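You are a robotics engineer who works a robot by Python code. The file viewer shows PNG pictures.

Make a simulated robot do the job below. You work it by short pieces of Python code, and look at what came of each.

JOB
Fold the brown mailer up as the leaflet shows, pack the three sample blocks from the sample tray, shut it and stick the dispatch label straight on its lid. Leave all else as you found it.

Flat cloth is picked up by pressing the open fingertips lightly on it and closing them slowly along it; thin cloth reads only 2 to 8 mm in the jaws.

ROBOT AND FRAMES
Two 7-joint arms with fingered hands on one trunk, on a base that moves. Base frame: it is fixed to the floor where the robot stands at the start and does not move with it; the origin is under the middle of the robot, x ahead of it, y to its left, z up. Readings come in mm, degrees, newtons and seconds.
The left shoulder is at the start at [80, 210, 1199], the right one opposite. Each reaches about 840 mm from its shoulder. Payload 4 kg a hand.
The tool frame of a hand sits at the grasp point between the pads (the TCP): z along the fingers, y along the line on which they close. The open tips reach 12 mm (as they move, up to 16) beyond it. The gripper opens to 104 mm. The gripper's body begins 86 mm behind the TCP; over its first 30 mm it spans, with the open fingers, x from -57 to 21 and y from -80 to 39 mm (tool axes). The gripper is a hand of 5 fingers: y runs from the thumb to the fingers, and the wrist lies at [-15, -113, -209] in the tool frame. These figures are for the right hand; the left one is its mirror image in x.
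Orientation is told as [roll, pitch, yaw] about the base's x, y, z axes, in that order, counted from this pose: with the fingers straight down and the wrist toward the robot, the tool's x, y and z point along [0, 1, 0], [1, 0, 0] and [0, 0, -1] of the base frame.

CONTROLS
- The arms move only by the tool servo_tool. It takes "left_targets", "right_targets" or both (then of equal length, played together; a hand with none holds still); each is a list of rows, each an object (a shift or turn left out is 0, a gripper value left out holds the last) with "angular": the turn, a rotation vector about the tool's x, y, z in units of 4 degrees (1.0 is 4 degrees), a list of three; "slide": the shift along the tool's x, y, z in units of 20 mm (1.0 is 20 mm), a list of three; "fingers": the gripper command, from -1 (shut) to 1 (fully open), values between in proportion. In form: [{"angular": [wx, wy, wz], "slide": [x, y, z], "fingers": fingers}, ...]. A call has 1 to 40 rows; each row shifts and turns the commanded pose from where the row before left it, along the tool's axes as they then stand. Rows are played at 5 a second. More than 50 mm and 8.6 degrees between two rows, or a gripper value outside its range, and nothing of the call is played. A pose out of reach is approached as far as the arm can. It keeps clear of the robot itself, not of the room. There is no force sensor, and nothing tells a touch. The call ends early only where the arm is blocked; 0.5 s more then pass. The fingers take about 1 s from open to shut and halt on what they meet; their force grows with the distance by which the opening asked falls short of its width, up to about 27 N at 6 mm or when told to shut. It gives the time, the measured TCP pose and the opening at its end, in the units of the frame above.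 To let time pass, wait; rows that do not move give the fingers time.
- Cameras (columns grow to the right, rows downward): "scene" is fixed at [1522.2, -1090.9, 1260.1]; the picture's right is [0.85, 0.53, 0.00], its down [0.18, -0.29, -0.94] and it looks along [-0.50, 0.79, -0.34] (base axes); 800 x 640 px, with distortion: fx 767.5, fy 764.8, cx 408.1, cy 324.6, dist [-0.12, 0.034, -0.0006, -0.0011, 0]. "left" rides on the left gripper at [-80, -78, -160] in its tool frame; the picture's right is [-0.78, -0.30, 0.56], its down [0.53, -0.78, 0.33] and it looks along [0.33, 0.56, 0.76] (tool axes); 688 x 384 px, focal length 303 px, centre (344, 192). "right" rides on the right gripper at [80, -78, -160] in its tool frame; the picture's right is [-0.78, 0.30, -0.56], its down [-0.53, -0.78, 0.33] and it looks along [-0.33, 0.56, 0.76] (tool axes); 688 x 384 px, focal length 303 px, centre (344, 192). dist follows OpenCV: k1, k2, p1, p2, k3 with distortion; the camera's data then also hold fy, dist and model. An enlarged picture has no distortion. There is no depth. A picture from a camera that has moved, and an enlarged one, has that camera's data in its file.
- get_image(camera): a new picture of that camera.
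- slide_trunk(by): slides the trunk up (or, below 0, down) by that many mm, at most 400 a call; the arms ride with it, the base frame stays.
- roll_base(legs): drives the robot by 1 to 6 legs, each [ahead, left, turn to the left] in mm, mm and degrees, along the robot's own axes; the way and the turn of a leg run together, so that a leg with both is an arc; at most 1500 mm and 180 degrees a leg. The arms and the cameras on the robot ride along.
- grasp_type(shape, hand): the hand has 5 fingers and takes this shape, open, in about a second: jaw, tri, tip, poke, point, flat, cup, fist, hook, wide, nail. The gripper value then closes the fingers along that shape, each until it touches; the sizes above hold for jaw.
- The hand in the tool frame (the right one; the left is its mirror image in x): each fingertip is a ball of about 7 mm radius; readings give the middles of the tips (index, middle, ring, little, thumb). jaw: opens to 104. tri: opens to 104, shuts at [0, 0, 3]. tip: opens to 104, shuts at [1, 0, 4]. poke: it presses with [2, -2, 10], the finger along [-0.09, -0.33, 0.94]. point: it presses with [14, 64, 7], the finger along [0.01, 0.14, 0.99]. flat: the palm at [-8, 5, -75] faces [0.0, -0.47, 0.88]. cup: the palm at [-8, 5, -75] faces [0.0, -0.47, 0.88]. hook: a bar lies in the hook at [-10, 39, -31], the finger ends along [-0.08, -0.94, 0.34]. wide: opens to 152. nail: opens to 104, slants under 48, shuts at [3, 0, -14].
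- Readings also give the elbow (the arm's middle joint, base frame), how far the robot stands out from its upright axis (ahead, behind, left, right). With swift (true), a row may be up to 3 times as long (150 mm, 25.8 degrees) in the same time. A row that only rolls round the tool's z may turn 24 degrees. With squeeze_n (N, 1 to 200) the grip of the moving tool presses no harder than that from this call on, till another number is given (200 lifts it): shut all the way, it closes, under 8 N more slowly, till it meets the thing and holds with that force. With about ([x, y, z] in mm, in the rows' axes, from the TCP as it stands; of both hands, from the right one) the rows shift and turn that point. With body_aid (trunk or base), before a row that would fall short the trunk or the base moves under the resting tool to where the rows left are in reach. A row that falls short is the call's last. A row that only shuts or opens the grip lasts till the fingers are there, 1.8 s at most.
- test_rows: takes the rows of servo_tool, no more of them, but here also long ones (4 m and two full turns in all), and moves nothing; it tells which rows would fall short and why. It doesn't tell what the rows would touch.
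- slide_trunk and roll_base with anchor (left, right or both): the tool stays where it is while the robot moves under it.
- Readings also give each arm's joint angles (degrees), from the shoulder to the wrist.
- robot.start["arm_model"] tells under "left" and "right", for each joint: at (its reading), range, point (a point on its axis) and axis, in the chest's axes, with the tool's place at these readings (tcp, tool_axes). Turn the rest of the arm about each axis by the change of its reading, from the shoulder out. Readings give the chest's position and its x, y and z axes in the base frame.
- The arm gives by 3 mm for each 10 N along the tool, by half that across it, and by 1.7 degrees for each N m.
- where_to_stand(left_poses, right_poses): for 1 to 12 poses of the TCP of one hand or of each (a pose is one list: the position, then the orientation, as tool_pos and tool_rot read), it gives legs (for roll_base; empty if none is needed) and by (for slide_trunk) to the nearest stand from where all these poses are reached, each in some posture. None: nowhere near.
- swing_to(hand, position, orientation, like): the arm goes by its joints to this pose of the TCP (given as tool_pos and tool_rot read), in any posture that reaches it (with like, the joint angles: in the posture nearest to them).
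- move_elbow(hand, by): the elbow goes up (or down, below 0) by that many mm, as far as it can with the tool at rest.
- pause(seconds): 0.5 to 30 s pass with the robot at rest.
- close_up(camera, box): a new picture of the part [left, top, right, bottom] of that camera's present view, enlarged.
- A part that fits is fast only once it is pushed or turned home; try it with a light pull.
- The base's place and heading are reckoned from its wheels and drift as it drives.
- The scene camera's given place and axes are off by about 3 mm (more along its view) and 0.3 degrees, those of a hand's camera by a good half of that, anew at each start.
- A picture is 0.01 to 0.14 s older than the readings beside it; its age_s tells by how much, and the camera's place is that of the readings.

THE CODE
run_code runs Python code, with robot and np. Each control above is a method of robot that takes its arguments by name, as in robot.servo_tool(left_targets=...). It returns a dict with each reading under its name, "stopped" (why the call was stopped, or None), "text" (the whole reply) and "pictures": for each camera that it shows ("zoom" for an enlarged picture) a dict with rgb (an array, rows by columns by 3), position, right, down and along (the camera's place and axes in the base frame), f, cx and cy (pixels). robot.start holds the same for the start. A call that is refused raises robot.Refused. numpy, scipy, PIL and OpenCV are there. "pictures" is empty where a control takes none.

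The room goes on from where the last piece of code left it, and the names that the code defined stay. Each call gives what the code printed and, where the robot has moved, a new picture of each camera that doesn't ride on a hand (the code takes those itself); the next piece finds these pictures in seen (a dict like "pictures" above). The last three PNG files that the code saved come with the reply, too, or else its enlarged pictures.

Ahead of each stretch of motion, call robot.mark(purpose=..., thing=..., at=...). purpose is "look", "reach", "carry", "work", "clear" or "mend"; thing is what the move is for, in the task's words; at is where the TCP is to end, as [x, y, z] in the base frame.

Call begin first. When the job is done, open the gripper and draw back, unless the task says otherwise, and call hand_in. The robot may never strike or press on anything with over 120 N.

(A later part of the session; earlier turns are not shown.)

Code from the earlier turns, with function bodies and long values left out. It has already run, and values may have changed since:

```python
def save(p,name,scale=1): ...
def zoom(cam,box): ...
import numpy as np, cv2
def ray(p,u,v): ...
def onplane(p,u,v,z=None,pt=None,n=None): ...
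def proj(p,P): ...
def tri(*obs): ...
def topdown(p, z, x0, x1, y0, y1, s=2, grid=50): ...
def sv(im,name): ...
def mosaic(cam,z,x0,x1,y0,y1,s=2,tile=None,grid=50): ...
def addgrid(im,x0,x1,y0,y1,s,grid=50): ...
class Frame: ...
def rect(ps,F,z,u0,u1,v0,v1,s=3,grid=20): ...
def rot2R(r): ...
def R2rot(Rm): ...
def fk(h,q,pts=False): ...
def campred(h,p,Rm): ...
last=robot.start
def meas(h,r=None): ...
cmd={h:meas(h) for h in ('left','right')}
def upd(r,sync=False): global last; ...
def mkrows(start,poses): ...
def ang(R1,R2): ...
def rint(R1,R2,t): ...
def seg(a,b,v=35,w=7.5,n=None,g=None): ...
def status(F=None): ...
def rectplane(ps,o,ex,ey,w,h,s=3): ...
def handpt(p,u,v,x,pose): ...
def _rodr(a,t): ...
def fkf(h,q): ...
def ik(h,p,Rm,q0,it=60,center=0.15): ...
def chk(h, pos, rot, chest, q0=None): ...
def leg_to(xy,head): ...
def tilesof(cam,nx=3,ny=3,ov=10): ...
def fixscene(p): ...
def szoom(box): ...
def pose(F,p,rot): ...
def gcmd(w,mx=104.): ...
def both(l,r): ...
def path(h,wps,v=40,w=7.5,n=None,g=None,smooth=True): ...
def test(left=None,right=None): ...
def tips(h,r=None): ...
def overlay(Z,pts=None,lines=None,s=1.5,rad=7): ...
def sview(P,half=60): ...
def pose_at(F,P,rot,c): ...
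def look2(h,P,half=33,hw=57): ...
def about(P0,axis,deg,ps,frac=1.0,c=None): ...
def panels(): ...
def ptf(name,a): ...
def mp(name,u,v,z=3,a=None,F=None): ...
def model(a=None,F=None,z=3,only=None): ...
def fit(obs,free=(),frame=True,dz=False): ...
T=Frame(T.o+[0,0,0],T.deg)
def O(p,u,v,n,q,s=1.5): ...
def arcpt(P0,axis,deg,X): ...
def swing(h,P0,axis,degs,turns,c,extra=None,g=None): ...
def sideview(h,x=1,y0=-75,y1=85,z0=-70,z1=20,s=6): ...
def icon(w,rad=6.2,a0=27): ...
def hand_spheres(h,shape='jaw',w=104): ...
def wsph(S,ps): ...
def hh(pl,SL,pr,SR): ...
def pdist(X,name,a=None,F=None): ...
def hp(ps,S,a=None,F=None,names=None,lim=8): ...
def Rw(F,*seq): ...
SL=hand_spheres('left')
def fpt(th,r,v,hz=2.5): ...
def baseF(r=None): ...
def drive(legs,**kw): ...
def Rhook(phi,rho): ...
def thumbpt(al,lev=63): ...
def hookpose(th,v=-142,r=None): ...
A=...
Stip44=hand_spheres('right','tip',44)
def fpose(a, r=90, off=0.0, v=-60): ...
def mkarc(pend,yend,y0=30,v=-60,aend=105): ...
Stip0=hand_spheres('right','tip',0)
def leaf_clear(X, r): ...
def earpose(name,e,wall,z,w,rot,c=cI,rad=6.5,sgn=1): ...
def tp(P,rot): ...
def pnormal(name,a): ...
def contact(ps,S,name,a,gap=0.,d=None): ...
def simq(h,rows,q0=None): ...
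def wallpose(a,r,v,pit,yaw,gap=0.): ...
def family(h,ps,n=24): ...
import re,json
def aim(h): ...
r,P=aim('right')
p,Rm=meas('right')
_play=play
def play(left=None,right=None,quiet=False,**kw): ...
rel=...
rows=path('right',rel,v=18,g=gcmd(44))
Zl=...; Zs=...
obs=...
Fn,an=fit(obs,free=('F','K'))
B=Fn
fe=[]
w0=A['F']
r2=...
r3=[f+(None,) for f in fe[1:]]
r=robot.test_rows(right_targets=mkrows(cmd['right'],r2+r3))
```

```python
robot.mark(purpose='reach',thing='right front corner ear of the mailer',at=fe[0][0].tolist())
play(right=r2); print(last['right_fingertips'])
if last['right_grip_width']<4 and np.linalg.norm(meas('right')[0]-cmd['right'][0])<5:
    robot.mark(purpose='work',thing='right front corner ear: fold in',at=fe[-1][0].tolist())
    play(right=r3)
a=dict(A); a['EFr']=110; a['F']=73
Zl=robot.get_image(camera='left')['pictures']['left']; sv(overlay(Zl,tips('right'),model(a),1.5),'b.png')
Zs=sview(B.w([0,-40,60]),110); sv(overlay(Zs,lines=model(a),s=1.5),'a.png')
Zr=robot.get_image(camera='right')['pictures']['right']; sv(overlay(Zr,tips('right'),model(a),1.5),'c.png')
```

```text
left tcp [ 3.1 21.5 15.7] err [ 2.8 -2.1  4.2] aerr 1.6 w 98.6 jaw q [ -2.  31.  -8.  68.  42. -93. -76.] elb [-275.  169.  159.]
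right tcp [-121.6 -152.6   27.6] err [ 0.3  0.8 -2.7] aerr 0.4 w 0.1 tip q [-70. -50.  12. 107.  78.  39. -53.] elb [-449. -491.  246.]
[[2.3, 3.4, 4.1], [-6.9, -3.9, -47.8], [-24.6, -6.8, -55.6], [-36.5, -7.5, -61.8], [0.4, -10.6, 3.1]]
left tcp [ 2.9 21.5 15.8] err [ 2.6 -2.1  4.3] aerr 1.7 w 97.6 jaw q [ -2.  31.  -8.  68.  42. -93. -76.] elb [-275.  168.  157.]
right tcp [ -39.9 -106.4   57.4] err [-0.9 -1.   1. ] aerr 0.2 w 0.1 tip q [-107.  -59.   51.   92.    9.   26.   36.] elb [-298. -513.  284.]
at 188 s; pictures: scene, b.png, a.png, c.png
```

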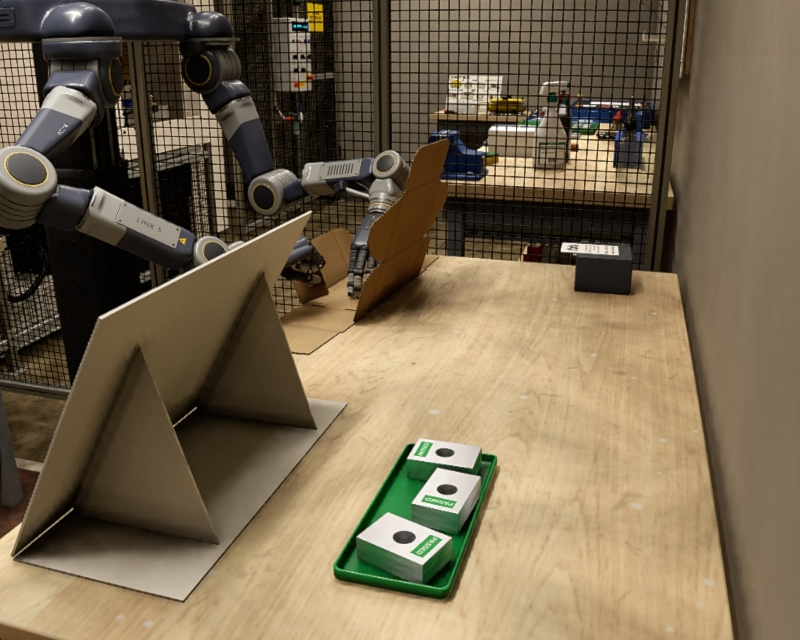

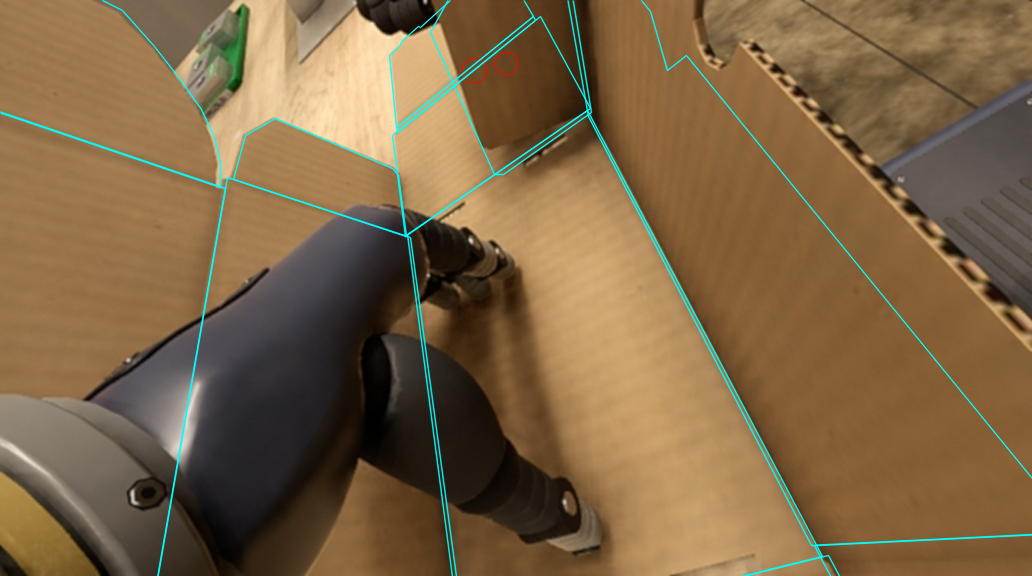

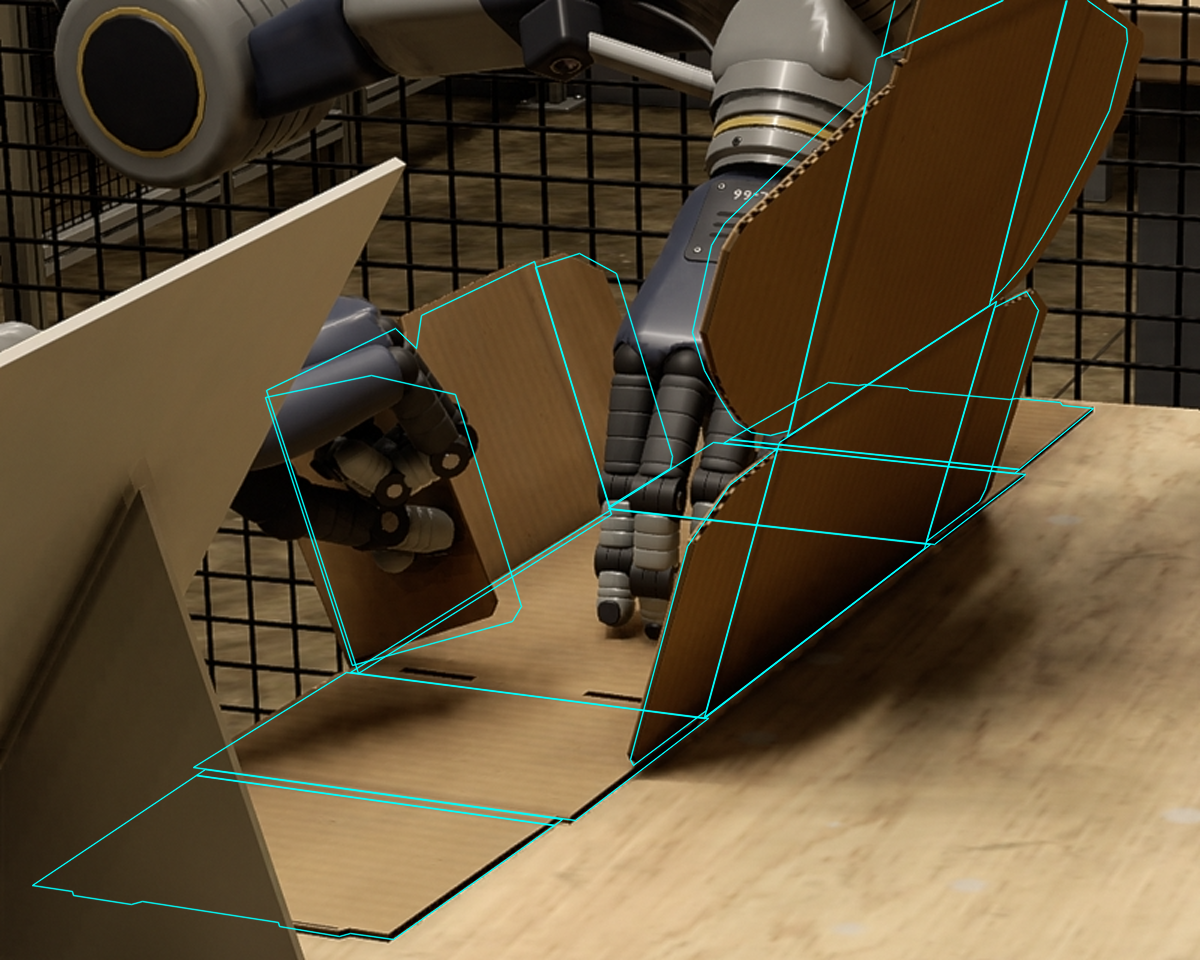

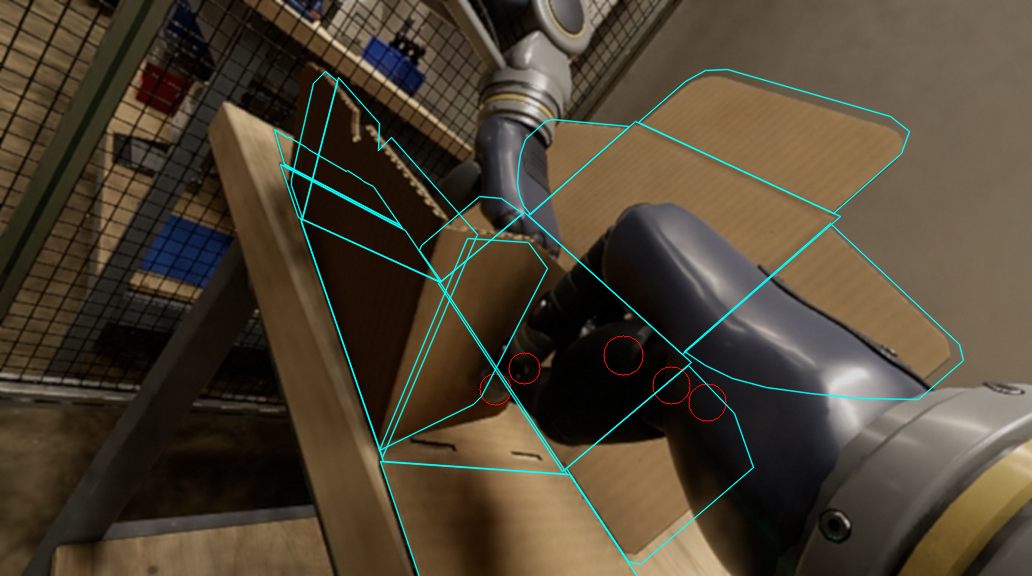

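```python
A['K']=72.
obs=[O(Zs,493,615,'EFr',(-70,-163,0)),O(Zs,497,600,'EFr',(-74,-167.5,0)),O(Zl,487,149,'EFr',(-70,-163,3)),O(Zl,481,140,'EFr',(-74,-167.5,3)),O(Zl,741,43,'F',(-170,10,3)),O(Zr,503,405,'EFr',(-70,-163,0)),O(Zr,450,229,'EFr',(-167.5,-104.5,0))]
A['EFr']=100.
Fn,an=fit(obs,free=('F','EFr'),frame=False)
A['EFr']=72.; A['F']=69.5
Stip0=hand_spheres('right','tip',0); Stip0[:,3]-=np.where(Stip0[:,3]<10,1.0,0)
more=[(cmd['right'][0]+B.R@[-4,9,-1],cmd['right'][1],None)]
be=[]; w0=A['K']
for e,wall,yaw,gap in [(0,w0,72,8),(0,w0+1,72,0),(10,w0+8,72,0),(25,w0+12,72,0),(45,w0+11,72,0),(65,w0+7,72,0),(90,w0+3,73,0),(116,w0,74,0)]:
    ps,a=earpose('EKr',e,wall,44,np.interp(e,[0,45,107],[44,45,45]),[0,-48,yaw]); ps=contact(ps,Stip0,'EKr',a,gap); be.append(ps); print(e,B.l(ps[0]).round(),hp(ps,Stip0,a,lim=15),round(leaf_clear(*wsph(Stip0,ps))))
c0=cmd['right']; cmd['right']=more[-1][:2]
R72=be[0][1]
r2=path('right',[(B.w([-45,-140,54]),c0[1]),(B.w([-10,-178,50]),rint(c0[1],R72,0.5)),(B.w([70,-192,42]),R72),(B.w([122,-190,36]),R72),(be[0][0]+B.R@[6,-10,1],R72),be[0]],v=30)
cmd['right']=c0
for r in r2: print(B.l(r[0]).round(),hp(r[:2],Stip0,lim=15),round(leaf_clear(*wsph(Stip0,r[:2]))))
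r3=[f+(None,) for f in be[1:]]
r=robot.test_rows(right_targets=mkrows(cmd['right'],more+r2+r3)); print(r['text'][:300])
for q,e,P in simq('right',more+r2+r3)[::3]: print(q.round(),round(e),T.l(P[3]).round(),T.l(P[5]).round())
```

```text
fit [-120.    82.8    0. ] turn -4.78 {'F': np.float64(65.9), 'EFr': np.float64(96.5)} res [0.7 0.8 1.2 3.4 1.7 6.3 4.8]
0 [ 125. -155.   25.] {'EKr': (8.0, [10, 32, -57])} 35
0 [ 109. -155.   31.] {'EKr': (-0.0, [8, 34, -35])} 36
10 [  90. -159.   39.] {'EKr': (0.0, [8, 34, -35])} 34
25 [  69. -160.   42.] {'EKr': (0.0, [8, 34, -35])} 39
45 [  49. -153.   45.] {'EKr': (0.0, [8, 34, -35])} 53
65 [  39. -140.   48.] {'EKr': (-0.0, [4, 20, -10])} 70
90 [  34. -119.   52.] {'EKr': (0.0, [4, 20, -10])} 89
116 [ 38. -98.  54.] {'EKr': (0.0, [1, 7, 3])} 104
[ -44. -126.   54.] {'EFr': (-7.2, [8, 34, -35])} 169
[ -34. -152.   53.] {'EFr': (11.5, [4, 20, -10])} 140
[ -14. -174.   50.] {} 101
[  14. -182.   48.] {} 67
[  43. -187.   45.] {} 35
[  72. -192.   42.] {'EKr': (13.0, [1, 7, 3])} 9
[ 102. -191.   38.] {'EKr': (13.6, [6, 27, -22])} 2
[ 125. -181.   33.] {} 9
[ 125. -155.   25.] {'EKr': (8.0, [10, 32, -57])} 35
every row is in reach
right fingertips at the last pose, as now bent (base frame): [[719.0, -20.0, 845.0], [728.0, -55.0, 884.0], [745.0, -64.0, 887.0], [755.0, -71.0, 889.0], [730.0, -14.0, 853.0]]
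[-101.  -51.   56.   92.  -17.   26.   55.] 0 [-489. -386.  246.] [-273. -210.  135.]
[-92. -34.  82.  78. -56.  60.  78.] 0 [-533. -318.  179.] [-239. -299.  120.]
[-107.  -46.   91.   50.  -32.   68.   64.] 105 [-477. -359.  217.] [-206. -414.   97.]
[-107.  -47.   90.   43.  -24.   65.   60.] 200 [-476. -362.  220.] [-222. -444.   81.]
[-107.  -44.   90.   54.  -33.   63.   65.] 108 [-479. -352.  210.] [-202. -384.   98.]
[-107.  -39.   90.   65.  -43.   58.   71.] 70 [-485. -332.  191.] [-196. -314.  108.]
at 191 s; pictures: scene
```

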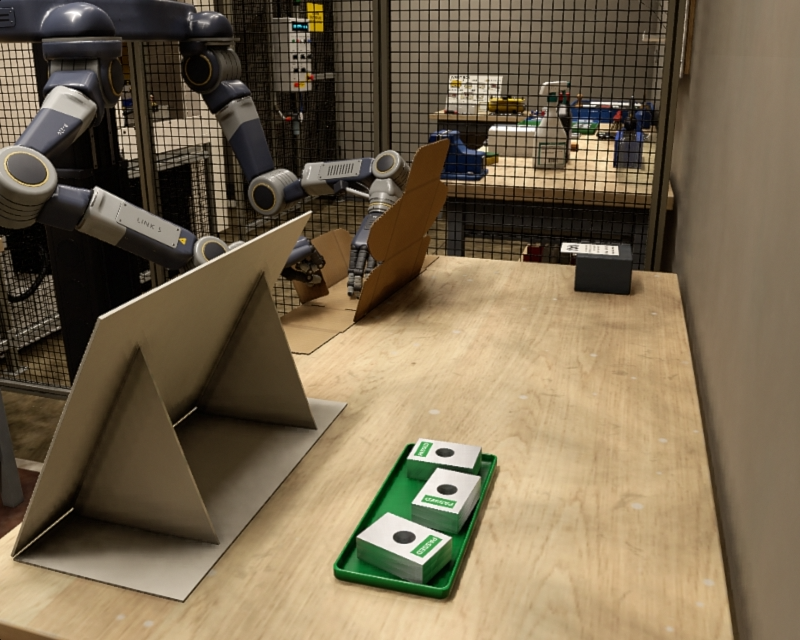

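```python
more=[(cmd['right'][0]+B.R@[-3,8,-1],cmd['right'][1],None),(cmd['right'][0]+B.R@[-8,16,-2],cmd['right'][1],None)]
be=[]; w0=A['K']
for e,wall,yaw,gap in [(0,w0,56,6),(0,w0+1,57,0),(10,w0+8,59,0),(25,w0+12,61,0),(45,w0+11,64,0),(65,w0+7,67,0),(90,w0+3,70,0),(120,w0,72,0)]:
    ps,a=earpose('EKr',e,wall,42,np.interp(e,[0,45,107],[47,45,45]),[0,-46,yaw]); ps=contact(ps,Stip0,'EKr',a,gap); be.append(ps); print(e,B.l(ps[0]).round(),hp(ps,Stip0,a,lim=15),round(leaf_clear(*wsph(Stip0,ps))))
for ps in (be[1],be[-1]):
    print()
    for q,e in family('right',ps,12): print(q.round(),e.round())
```

```text
0 [ 127. -158.   22.] {'EKr': (5.9, [10, 32, -57])} 65
0 [ 115. -158.   27.] {'EKr': (0.0, [10, 32, -57])} 65
10 [  89. -161.   37.] {'EKr': (-0.0, [8, 34, -35])} 68
25 [  68. -162.   40.] {'EKr': (0.0, [8, 34, -35])} 72
45 [  50. -155.   43.] {'EKr': (0.0, [8, 34, -35])} 78
65 [  38. -141.   47.] {'EKr': (0.0, [8, 34, -35])} 87
90 [  33. -120.   51.] {'EKr': (0.0, [4, 20, -10])} 99
120 [ 38. -95.  52.] {'EKr': (0.0, [1, 7, 3])} 114

[  51.   57. -115.   54. -164.  -45. -138.] [-375. -357.  268.]
[  -1.   26.   35.   53.   71.  -78. -104.] [-406. -133.  147.]
[  -6.   28.   46.   53.   65.  -81. -105.] [-396. -119.  153.]
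[ -12.   32.   62.   53.   54.  -86. -107.] [-377.  -96.  166.]
[ -14.   34.   67.   53.   51.  -87. -109.] [-370.  -90.  171.]
[ -16.   36.   74.   53.   45.  -90. -111.] [-359.  -81.  180.]
[ -16.   37.   76.   53.   44.  -90. -111.] [-356.  -79.  183.]
[ 55.  48. -98.  53. -13.  45.  56.] [-407. -340.  225.]
[  38.   71. -147.   53.   66.   58.   24.] [-298. -332.  344.]
[  38.   71. -147.   53.   66.   58.   24.] [-298. -332.  344.]
[ 55.  41. -85.  53. -31.  47.  64.] [-424. -319.  198.]
[ 54.  37. -76.  53. -42.  50.  68.] [-431. -302.  183.]
[ 48.  30. -55.  53. -62.  56.  75.] [-439. -261.  159.]
[ 44.  28. -45.  53. -69.  59.  76.] [-439. -244.  152.]
[ 38.  25. -33.  53. -77.  62.  77.] [-438. -224.  147.]

[  51.   63. -123.   67. -164.  -46. -139.] [-362. -368.  297.]
[-16.  20.  43.  67.  69. -90. -98.] [-437. -108.  139.]
[ -28.   27.   67.   67.   56.  -97. -102.] [-415.  -70.  154.]
[ -29.   28.   70.   67.   54.  -98. -103.] [-410.  -64.  158.]
[ -32.   34.   81.   67.   45. -102. -106.] [-392.  -44.  174.]
[  58.   50. -104.   67.  -20.   47.   61.] [-413. -352.  234.]
[ 59.  44. -96.  67. -33.  49.  68.] [-430. -336.  210.]
[  37.   76. -147.   67.   58.   58.   22.] [-290. -331.  370.]
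[  37.   76. -147.   67.   58.   58.   22.] [-290. -331.  370.]
[ 49.  23. -55.  67. -75.  67.  83.] [-464. -238.  144.]
[ 34.  18. -29.  67. -87.  74.  84.] [-462. -196.  134.]
[ -9.  76. 147.  67. 134. 102.  27.] [-231.  -87.  370.]
at 191 s; pictures: none, as the robot has not moved
```

```python
be=[]; w0=A['K']
for e,wall,yaw,gap in [(0,w0,60,6),(0,w0+1,60,0),(10,w0+8,61,0),(25,w0+12,62,0),(45,w0+11,64,0),(65,w0+7,67,0),(90,w0+3,70,0),(120,w0,72,0)]:
    ps,a=earpose('EKr',e,wall,np.interp(e,[0,25],[48,43]),np.interp(e,[0,45,107],[47,45,45]),[0,-48,yaw]); ps=contact(ps,Stip0,'EKr',a,gap); be.append(ps); print(e,B.l(ps[0]).round(),hp(ps,Stip0,a,lim=15),round(leaf_clear(*wsph(Stip0,ps))))
c0=cmd['right']; cmd['right']=more[-1][:2]
R56=B.R@rot2R([0,-46,52])
r2=path('right',[(B.w([-46,-140,54]),c0[1]),(B.w([-10,-176,50]),rint(c0[1],R56,0.6)),(B.w([70,-188,42]),R56),(B.w([122,-184,36]),R56),(be[0][0]+B.R@[4,-10,1],be[0][1]),be[0]],v=26)
cmd['right']=c0
for r in r2: print(B.l(r[0]).round(),hp(r[:2],Stip0,lim=15),round(leaf_clear(*wsph(Stip0,r[:2]))))
r3=[f+(None,) for f in be[1:]]
r=robot.test_rows(right_targets=mkrows(cmd['right'],more+r2+r3)); print(r['text'][:300])
if 'every row' in r['text']:
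    robot.mark(purpose='work',thing='right front corner ear: fold in',at=more[-1][0].tolist())
    play(right=more)
    a=dict(A); a['EFr']=115; a['F']=69
    Zl=robot.get_image(camera='left')['pictures']['left']; sv(overlay(Zl,tips('right'),model(a),1.5),'b.png')
    robot.mark(purpose='reach',thing='right back corner ear of the mailer',at=be[0][0].tolist())
    play(right=r2[:5])
    Zs=sview(B.w([0,-40,60]),110); sv(overlay(Zs,lines=model(),s=1.5),'a.png')
    Zr=robot.get_image(camera='right')['pictures']['right']; sv(overlay(Zr,tips('right'),model(),1.5),'c.png')
```

```text
0 [ 122. -158.   30.] {'EKr': (6.0, [10, 32, -57])} 54
0 [ 110. -158.   35.] {'EKr': (0.0, [8, 34, -35])} 57
10 [  90. -161.   40.] {'EKr': (0.0, [8, 34, -35])} 59
25 [  69. -161.   41.] {'EKr': (0.0, [8, 34, -35])} 66
45 [  50. -154.   43.] {'EKr': (0.0, [8, 34, -35])} 75
65 [  38. -140.   47.] {'EKr': (-0.0, [4, 20, -10])} 85
90 [  33. -119.   51.] {'EKr': (-0.0, [4, 20, -10])} 97
120 [ 39. -95.  52.] {'EKr': (0.0, [1, 7, 3])} 111
[ -46. -114.   54.] {'EFr': (-7.0, [-9, 18, -28])} 177
[ -46. -139.   54.] {'EFr': (2.5, [4, 20, -10])} 162
[ -29. -157.   52.] {} 149
[ -11. -175.   50.] {} 136
[  13. -179.   48.] {} 120
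[  37. -183.   45.] {} 103
[  62. -187.   43.] {'EKr': (13.4, [1, 7, 3])} 88
[  87. -187.   40.] {'EKr': (5.0, [4, 20, -10])} 73
[ 112. -185.   37.] {'EKr': (10.1, [8, 34, -35])} 61
[ 124. -176.   33.] {} 48
[ 122. -158.   30.] {'EKr': (6.0, [10, 32, -57])} 54
every row is in reach
right fingertips at the last pose, as now bent (base frame): [[719.0, -17.0, 844.0], [727.0, -52.0, 883.0], [743.0, -62.0, 886.0], [753.0, -69.0, 888.0], [730.0, -11.0, 852.0]]
left tcp [ 3.1 25.  16.6] err [2.8 1.4 5.1] aerr 1.6 w 98.8 jaw q [ -2.  31.  -8.  68.  42. -93. -76.] elb [-276.  170.  156.]
right tcp [-47.7 -89.1  55.2] err [-0.7  0.3  0.8] aerr 0.3 w 0.1 tip q [-106.  -56.   51.   93.    4.   24.   37.] elb [-309. -503.  269.]
left tcp [ 3.3 25.2 16.5] err [3.  1.6 5. ] aerr 1.6 w 98.8 jaw q [ -2.  31.  -8.  68.  42. -93. -76.] elb [-277.  170.  157.]
right tcp [  12.1 -180.3   47.7] err [-0.8 -0.9 -0. ] aerr 0.3 w 0.1 tip q [-97. -52.  61.  81. -11.  36.  52.] elb [-346. -499.  250.]
at 196 s; pictures: scene, b.png, a.png, c.png
```

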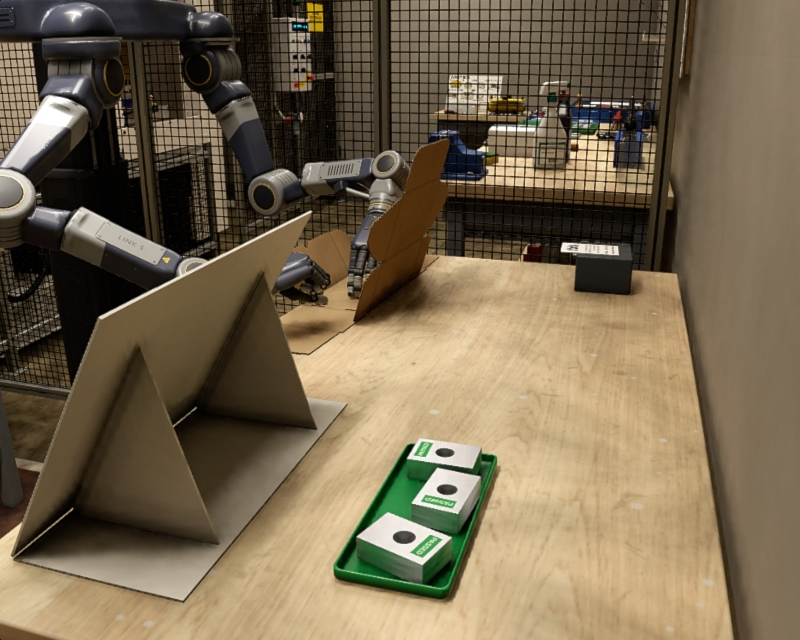

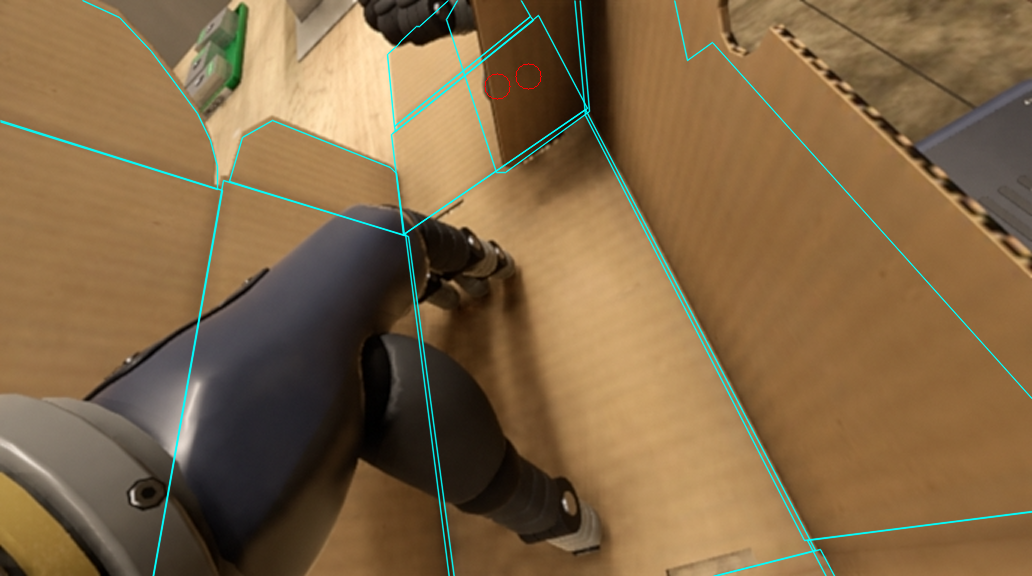

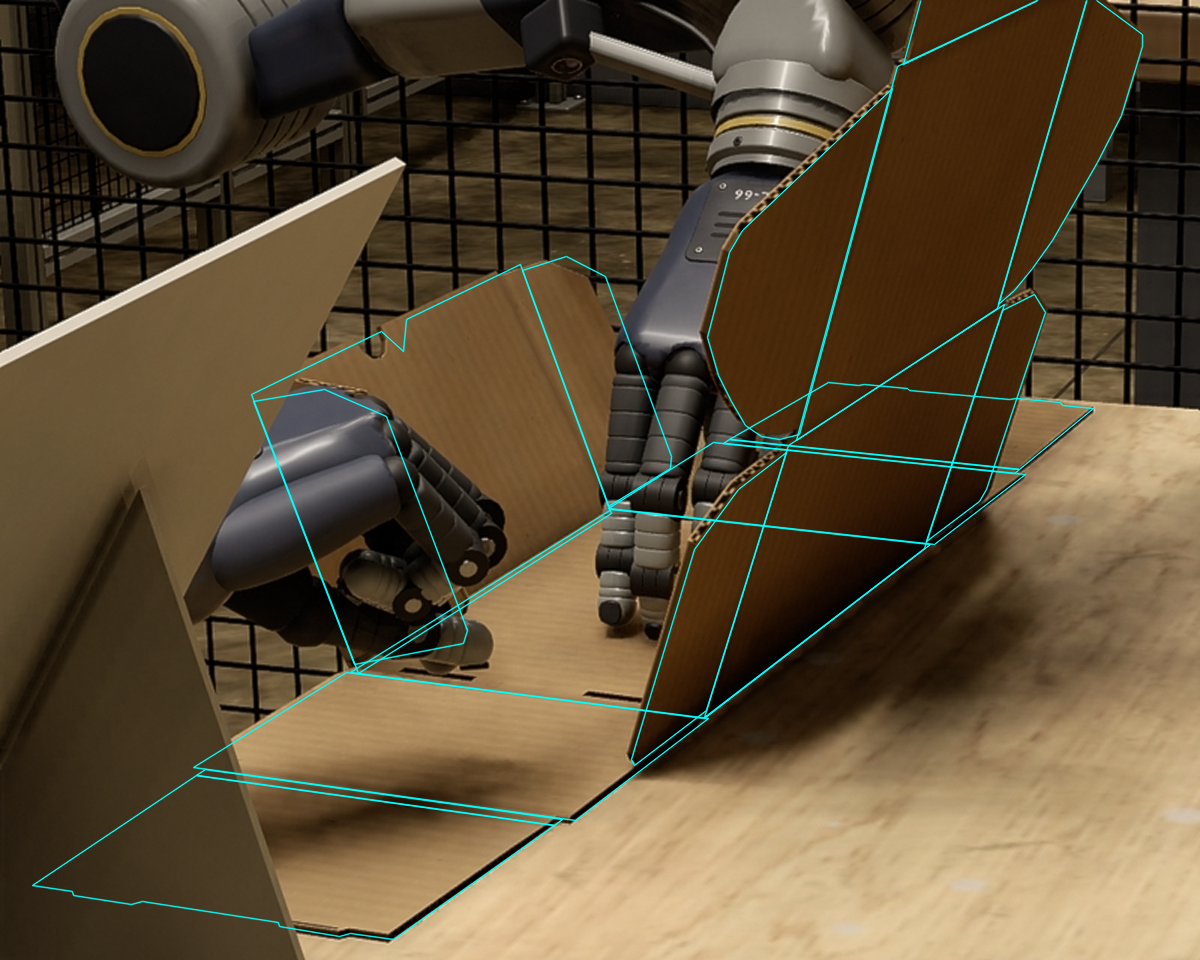

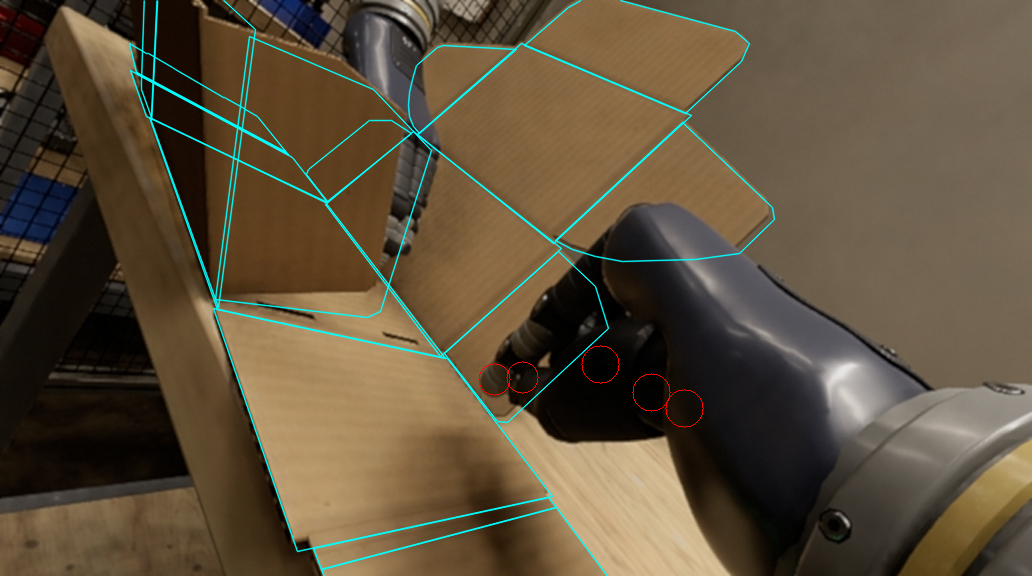

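```python
obs=[O(Zr,370,291,'EFr',(-70,-163,0)),O(Zr,380,283,'EFr',(-74,-167.5,0)),O(Zr,207,18,'EFr',(-167.5,-104.5,0)),O(Zs,381,327,'F',(-170,10,3)),O(Zs,556,259,'EFl',(-165,142,3)),O(Zr,258,302,'base',(-49,-101.5,3)),O(Zr,417,342,'base',(49,-101.5,3)),O(Zr,298,545,'Sr',(-68.5,-211.5,3)),O(Zr,552,495,'Sr',(68.5,-211.5,3)),
O(Zs,389,936,'Ir',(61,-319.5,3)),O(Zs,570,818,'Sr',(68.5,-211.5,3)),O(Zs,1091,408,'Il',(61,319.5,3)),O(Zs,1023,474,'Sl',(68.5,211.5,3)),O(Zs,586,693,'base',(21,-101.5,3)),O(Zs,1031,290,'EKl',(165,142,0)),O(Zs,692,544,'EKr',(151,-167.5,0))]
Fn,an=fit(obs,free=('F','EFr','K'))
B=Fn; A.update(F=an['F'],EFr=an['EFr'],K=an['K'])
be=[]; w0=A['K']
for e,wall,yaw,gap in [(0,w0,60,6),(0,w0+1,60,0),(10,w0+8,61,0),(25,w0+12,62,0),(45,w0+11,64,0),(65,w0+7,66,0),(88,w0+3,68,0),(110,w0,69,0),(134,w0-3,70,0)]:
    ps,a=earpose('EKr',e,wall,np.interp(e,[0,25],[48,43]),np.interp(e,[0,45,107],[47,45,45]),[0,-48,yaw]); ps=contact(ps,Stip0,'EKr',a,gap); be.append(ps); print(e,B.l(ps[0]).round(),hp(ps,Stip0,a,lim=15),round(leaf_clear(*wsph(Stip0,ps))),round(hh(cmd['left'],SL,ps,Stip0)[0]))
R56=B.R@rot2R([0,-46,52])
r2=path('right',[(B.w([70,-192,42]),R56),(B.w([122,-187,36]),R56),(be[0][0]+B.R@[4,-10,1],be[0][1]),be[0]],v=26)
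r3=[f+(None,) for f in be[1:]]
r=robot.test_rows(right_targets=mkrows(cmd['right'],r2+r3)); print(r['text'][:100])
if 'every row' in r['text']:
    play(right=r2)
    Zs=sview(B.w([30,-80,60]),90); sv(overlay(Zs,lines=model(),s=1.5),'a.png')
```

```text
fit [-120.2   84.5    0. ] turn -4.90 {'F': np.float64(64.0), 'EFr': np.float64(83.6), 'K': np.float64(74.7)} res [3.2 3.  1.5 1.8 3.4 2.5 2.3 1.3 1.3 0.9 1.5 1.4 1.2 0.8 0.6 0.8]
0 [ 113. -158.   35.] {'EKr': (6.0, [8, 34, -35])} 58 124
0 [ 106. -158.   37.] {'EKr': (0.0, [8, 34, -35])} 60 121
10 [  86. -161.   42.] {'EKr': (0.0, [8, 34, -35])} 63 116
25 [  65. -161.   41.] {'EKr': (0.0, [8, 34, -35])} 70 107
45 [  47. -153.   43.] {'EKr': (0.0, [8, 34, -35])} 80 94
65 [  35. -140.   46.] {'EKr': (0.0, [4, 20, -10])} 91 79
88 [  31. -121.   50.] {'EKr': (0.0, [4, 20, -10])} 103 60
110 [  34. -102.   52.] {'EKr': (0.0, [1, 7, 3])} 116 43
134 [ 44. -85.  51.] {'EKr': (-0.0, [1, 7, 3])} 125 32
right hand would fall short: row 3, 4, 5, 6 (row 3: joint 1 at its end (1 is at the shoulder); short
at 196 s; pictures: scene
```

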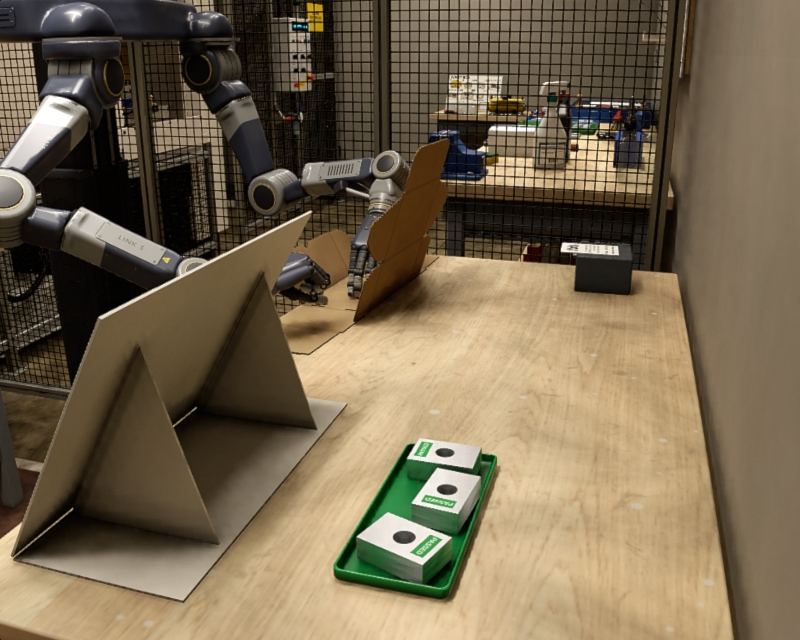

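```python
print(last['right_joint angles'],T.l(last['right_elbow']))
for q,e in family('right',cmd['right'],25): 
    if q[5]>0: print(q.round(),e.round())
r=robot.test_rows(right_targets=mkrows(cmd['right'],r2+r3)); print(r['text'][:400])
```

```text
[-97.2, -51.6, 60.8, 81.4, -11.3, 36.1, 51.7] [-506.8 -385.6  249.8]
[-87. -31.  78.  81. -57.  48.  78.] [-550. -303.  172.]
[  58.   75. -147.   81.   61.   50.    9.] [-374. -401.  366.]
[  58.   75. -147.   81.   61.   50.    9.] [-374. -401.  366.]
[  85.   48. -116.   81.  -22.   37.   59.] [-518. -373.  230.]
[  90.   40. -109.   81.  -41.   41.   70.] [-538. -342.  199.]
[  93.   32. -103.   81.  -55.   47.   78.] [-549. -308.  175.]
[  94.   31. -102.   81.  -58.   49.   79.] [-550. -301.  170.]
[ 95.  27. -98.  81. -63.  52.  81.] [-553. -283.  160.]
[ 96.  17. -87.  81. -79.  62.  85.] [-550. -226.  138.]
[ 91.   9. -73.  81. -87.  69.  86.] [-540. -188.  129.]
[ 89.   8. -69.  81. -89.  70.  86.] [-538. -182.  128.]
[ 65.   5. -40.  81. -94.  75.  86.] [-528. -158.  125.]
[ 56.   4. -31.  81. -95.  76.  86.] [-527. -154.  125.]
[ -22.    6.   54.   81. -102.   82.   85.] [-510. -123.  126.]
[ -34.    8.   70.   81. -106.   85.   85.] [-500. -109.  128.]
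[ -9.  71. 141.  81. 151. 112.  25.] [-236.  -89.  345.]
[-15.  66. 134.  81. 164. 115.  34.] [-255.  -58.  315.]
[-15.  66. 134.  81. 164. 115.  34.] [-255.  -58.  315.]
[-15.  66. 134.  81. 164. 115.  34.] [-255.  -58.  315.]
[-15.  66. 134.  81. 164. 115.  34.] [-255.  -58.  315.]
[-15.  66. 133.  81. 164. 115.  34.] [-255.  -57.  315.]
right hand would fall short: row 3, 4, 5, 6 (row 3: joint 1 at its end (1 is at the shoulder); short by 6.0 mm and 0.0 degrees; another posture of the arm reaches the last pose; with body_aid the robot looks for a place from which the rows are in reach)
right fingertips at the last pose, as now bent (base frame): [[721.0, -3.0, 845.0], [728.0, -38.0, 879.0], [743.0, -49.0, 881.0], [753.0, -56.0, 8
at 196 s; pictures: scene
```

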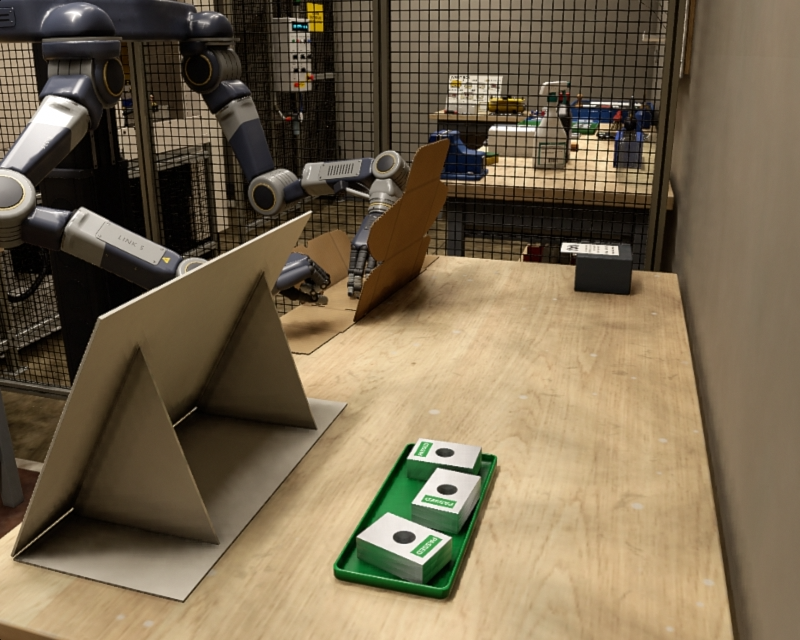

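```python
def tt(rows,h='right'):
    r=robot.test_rows(**{h+'_targets':mkrows(cmd[h],rows)}); return r['text'].split('\n')[0][:170]
wp=[(B.w([70,-192,42]),R56),(B.w([118,-187,38]),R56),(be[0][0]+B.R@[4,-10,1],be[0][1]),be[0]]
print('slow',tt(path('right',wp,v=12)+r3))
print('wait',tt([cmd['right']+(None,)]*6+path('right',wp,v=26)+r3))
for yaw in (35,45):
    Ry=B.R@rot2R([0,-46,yaw]); wp2=[(B.w([30,-190,46]),Ry),(B.w([70,-192,42]),Ry),(B.w([118,-187,38]),Ry),(be[0][0]+B.R@[4,-10,1],rint(Ry,be[0][1],0.6)),be[0]]
    print(yaw,tt(path('right',wp2,v=20)+r3))
```

```text
slow right hand would fall short: row 7, 8, 9, 10, 11 (row 7: joint 1 at its end (1 is at the shoulder); short by 9.0 mm and 0.0 degrees; another posture of the arm reaches th
wait right hand would fall short: row 9, 10, 11, 12 (row 9: joint 1 at its end (1 is at the shoulder); short by 5.0 mm and 0.0 degrees; another posture of the arm reaches the 
35 every row is in reach
45 right hand would fall short: row 6, 7, 8 (row 6: joint 1 at its end (1 is at the shoulder); short by 18.0 mm and 0.0 degrees; another posture of the arm reaches the last
at 196 s; pictures: scene
```

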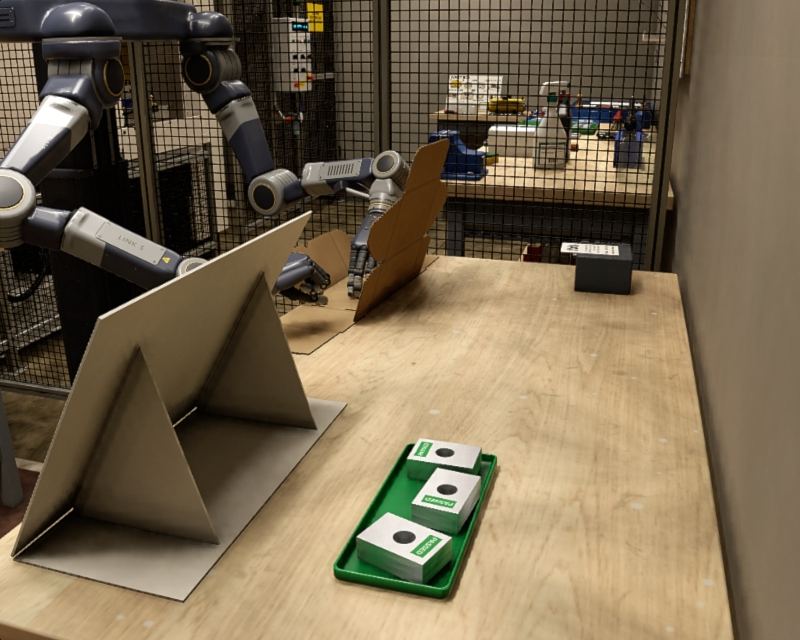

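```python
robot.mark(purpose='reach',thing='right back corner ear of the mailer',at=be[0][0].tolist())
r=upd(robot.move_elbow(hand='right',by=-125)); print(r['stopped'],r['text'][:100]); status()
print(tt(path('right',wp,v=26)+r3))
```

```text
None time: 197.6
left_tool_pos: [663.6, 98.5, 814.5]
left_tool_rot: [-2.2, -0.9, -73.7]
left_grip_width: 
left tcp [ 3.4 23.8 16.5] err [2.8 1.8 5. ] aerr 1.7 w 98.8 jaw q [ -2.  31.  -8.  68.  42. -93. -76.] elb [-276.  166.  159.]
right tcp [  13.4 -181.1   48. ] err [-0.2 -0.1  0.3] aerr 0.3 w 0.1 tip q [-83. -13.  97.  81. -82.  65.  86.] elb [-398. -328.  133.]
right hand would fall short: row 4, 5, 6 (row 4: joint 1 at its end (1 is at the shoulder); short by 24.0 mm and 0.0 degrees; another posture of the arm reaches the last
at 198 s; pictures: scene
```

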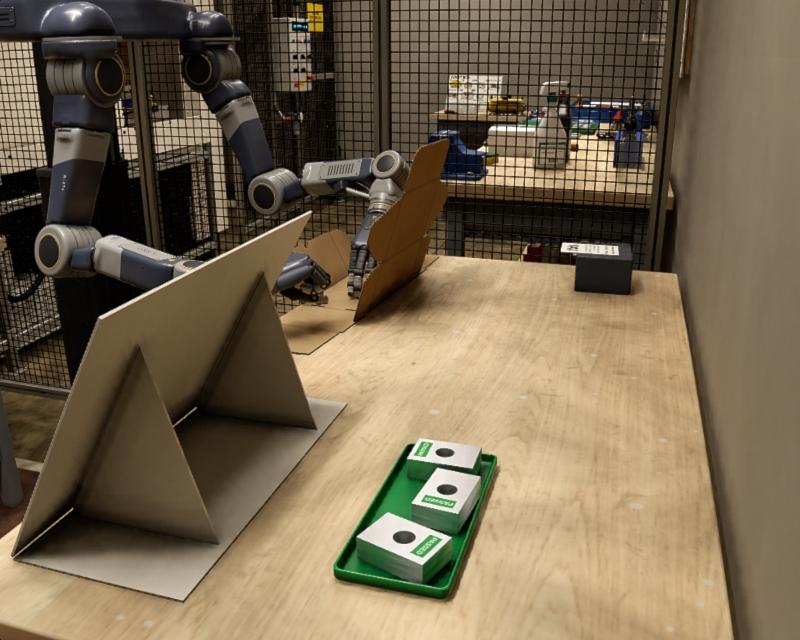

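```python
for yaw,u1 in ((35,30),(40,25),(44,22),(30,30),(35,15)):
    Ry=B.R@rot2R([0,-46,yaw]); wp2=[(B.w([u1,-190,46]),Ry),(B.w([70,-193,42]),Ry),(B.w([118,-190,38]),Ry),(be[0][0]+B.R@[4,-12,1],rint(Ry,be[0][1],0.6)),be[0]]
    rows=path('right',wp2,v=20)
    print(yaw,u1,tt(rows+r3),min([min([v[0] for v in hp(r[:2],Stip0,lim=50).values()]) for r in rows]))
```

```text
35 30 every row is in reach 6.0
40 25 every row is in reach 6.0
44 22 every row is in reach 6.0
30 30 every row is in reach 6.0
35 15 every row is in reach 6.0
at 201 s; pictures: scene
```

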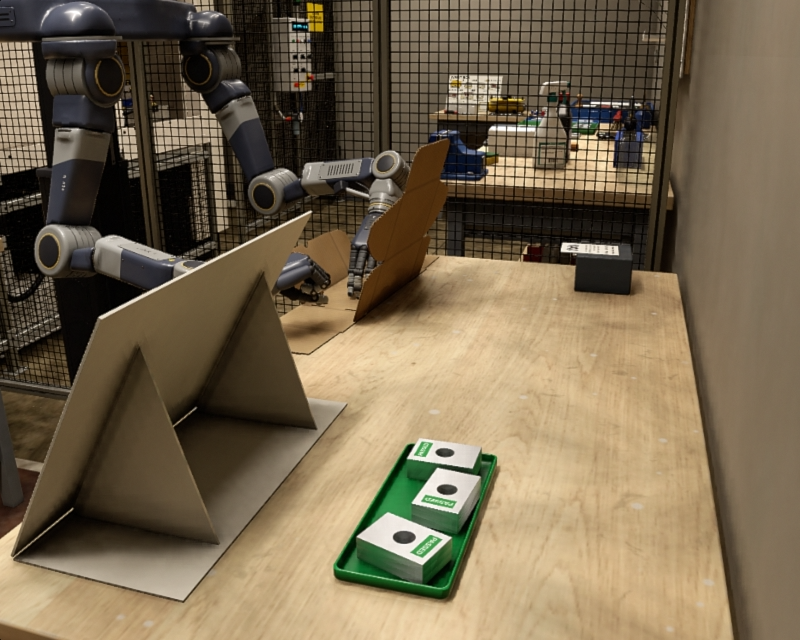

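```python
Ry=B.R@rot2R([0,-46,38]); wp2=[(B.w([24,-190,46]),Ry),(B.w([70,-194,42]),Ry),(B.w([118,-192,38]),Ry),(be[0][0]+B.R@[4,-13,1],rint(Ry,be[0][1],0.6)),be[0]]
rows=path('right',wp2,v=20); s=tt(rows+r3); print(s)
if 'every' in s:
    play(right=rows)
    Zs=sview(B.w([30,-80,60]),90); sv(overlay(Zs,lines=model(),s=1.5),'a.png')
    print(tt(r3))
```

```text
every row is in reach
left tcp [ 3.6 23.2 16.4] err [3.  1.3 4.9] aerr 1.7 w 98.7 jaw q [ -2.  31.  -8.  68.  42. -93. -76.] elb [-276.  166.  159.]
right tcp [ 113.6 -156.2   34.2] err [ 0.2  1.8 -0.5] aerr 0.4 w 0.1 tip q [ -10.   33.   61.   52. -125.   90.   71.] elb [-236. -208.  169.]
every row is in reach
at 208 s; pictures: scene, a.png
```

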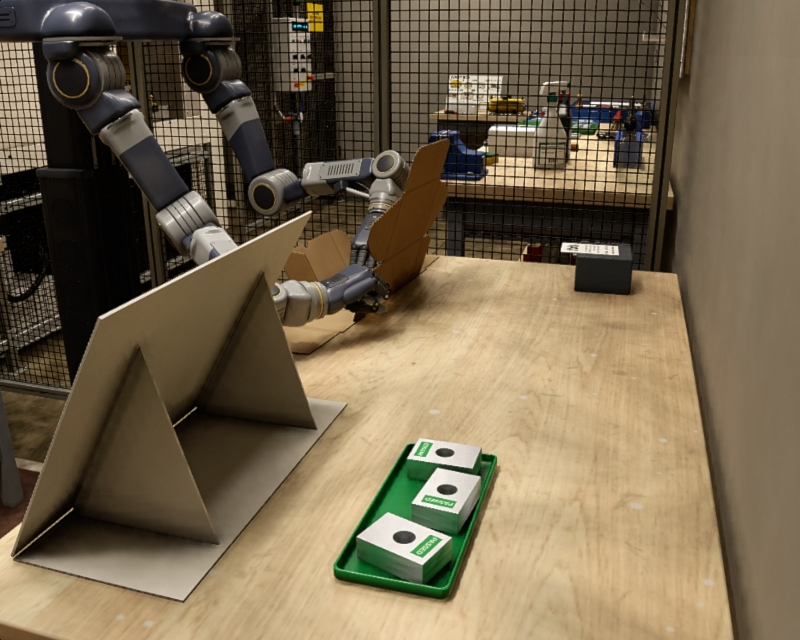

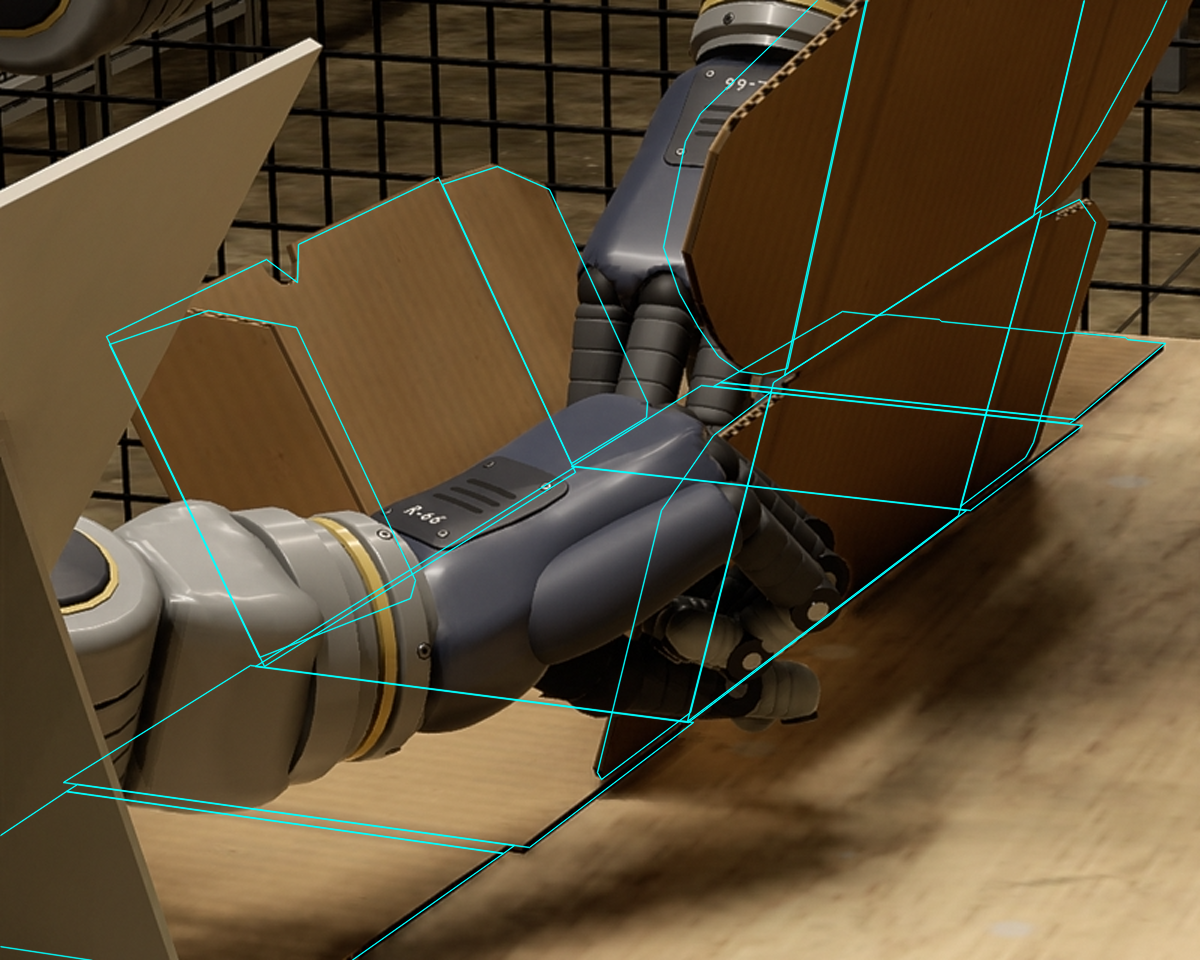

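```python
robot.mark(purpose='work',thing='right back corner ear: fold in',at=be[-1][0].tolist())
play(right=r3)
a=dict(A); a['EKr']=130; a['K']=71
Zl=robot.get_image(camera='left')['pictures']['left']; sv(overlay(Zl,tips('right'),model(a),1.5),'b.png')
Zs=sview(B.w([0,-40,60]),110); sv(overlay(Zs,lines=model(a),s=1.5),'a.png')
Zr=robot.get_image(camera='right')['pictures']['right']; sv(overlay(Zr,tips('right'),model(a),1.5),'c.png')
```

```text
left tcp [ 3.4 23.1 16.4] err [2.8 1.1 4.9] aerr 1.7 w 98.7 jaw q [ -2.  31.  -8.  68.  42. -93. -76.] elb [-276.  166.  159.]
right tcp [ 42.5 -85.5  51.8] err [-1.2 -0.4  1. ] aerr 0.1 w 0.1 tip q [ -29.   24.   64.   67. -118.   93.   79.] elb [-295. -186.  147.]
at 210 s; pictures: scene, b.png, a.png, c.png
```

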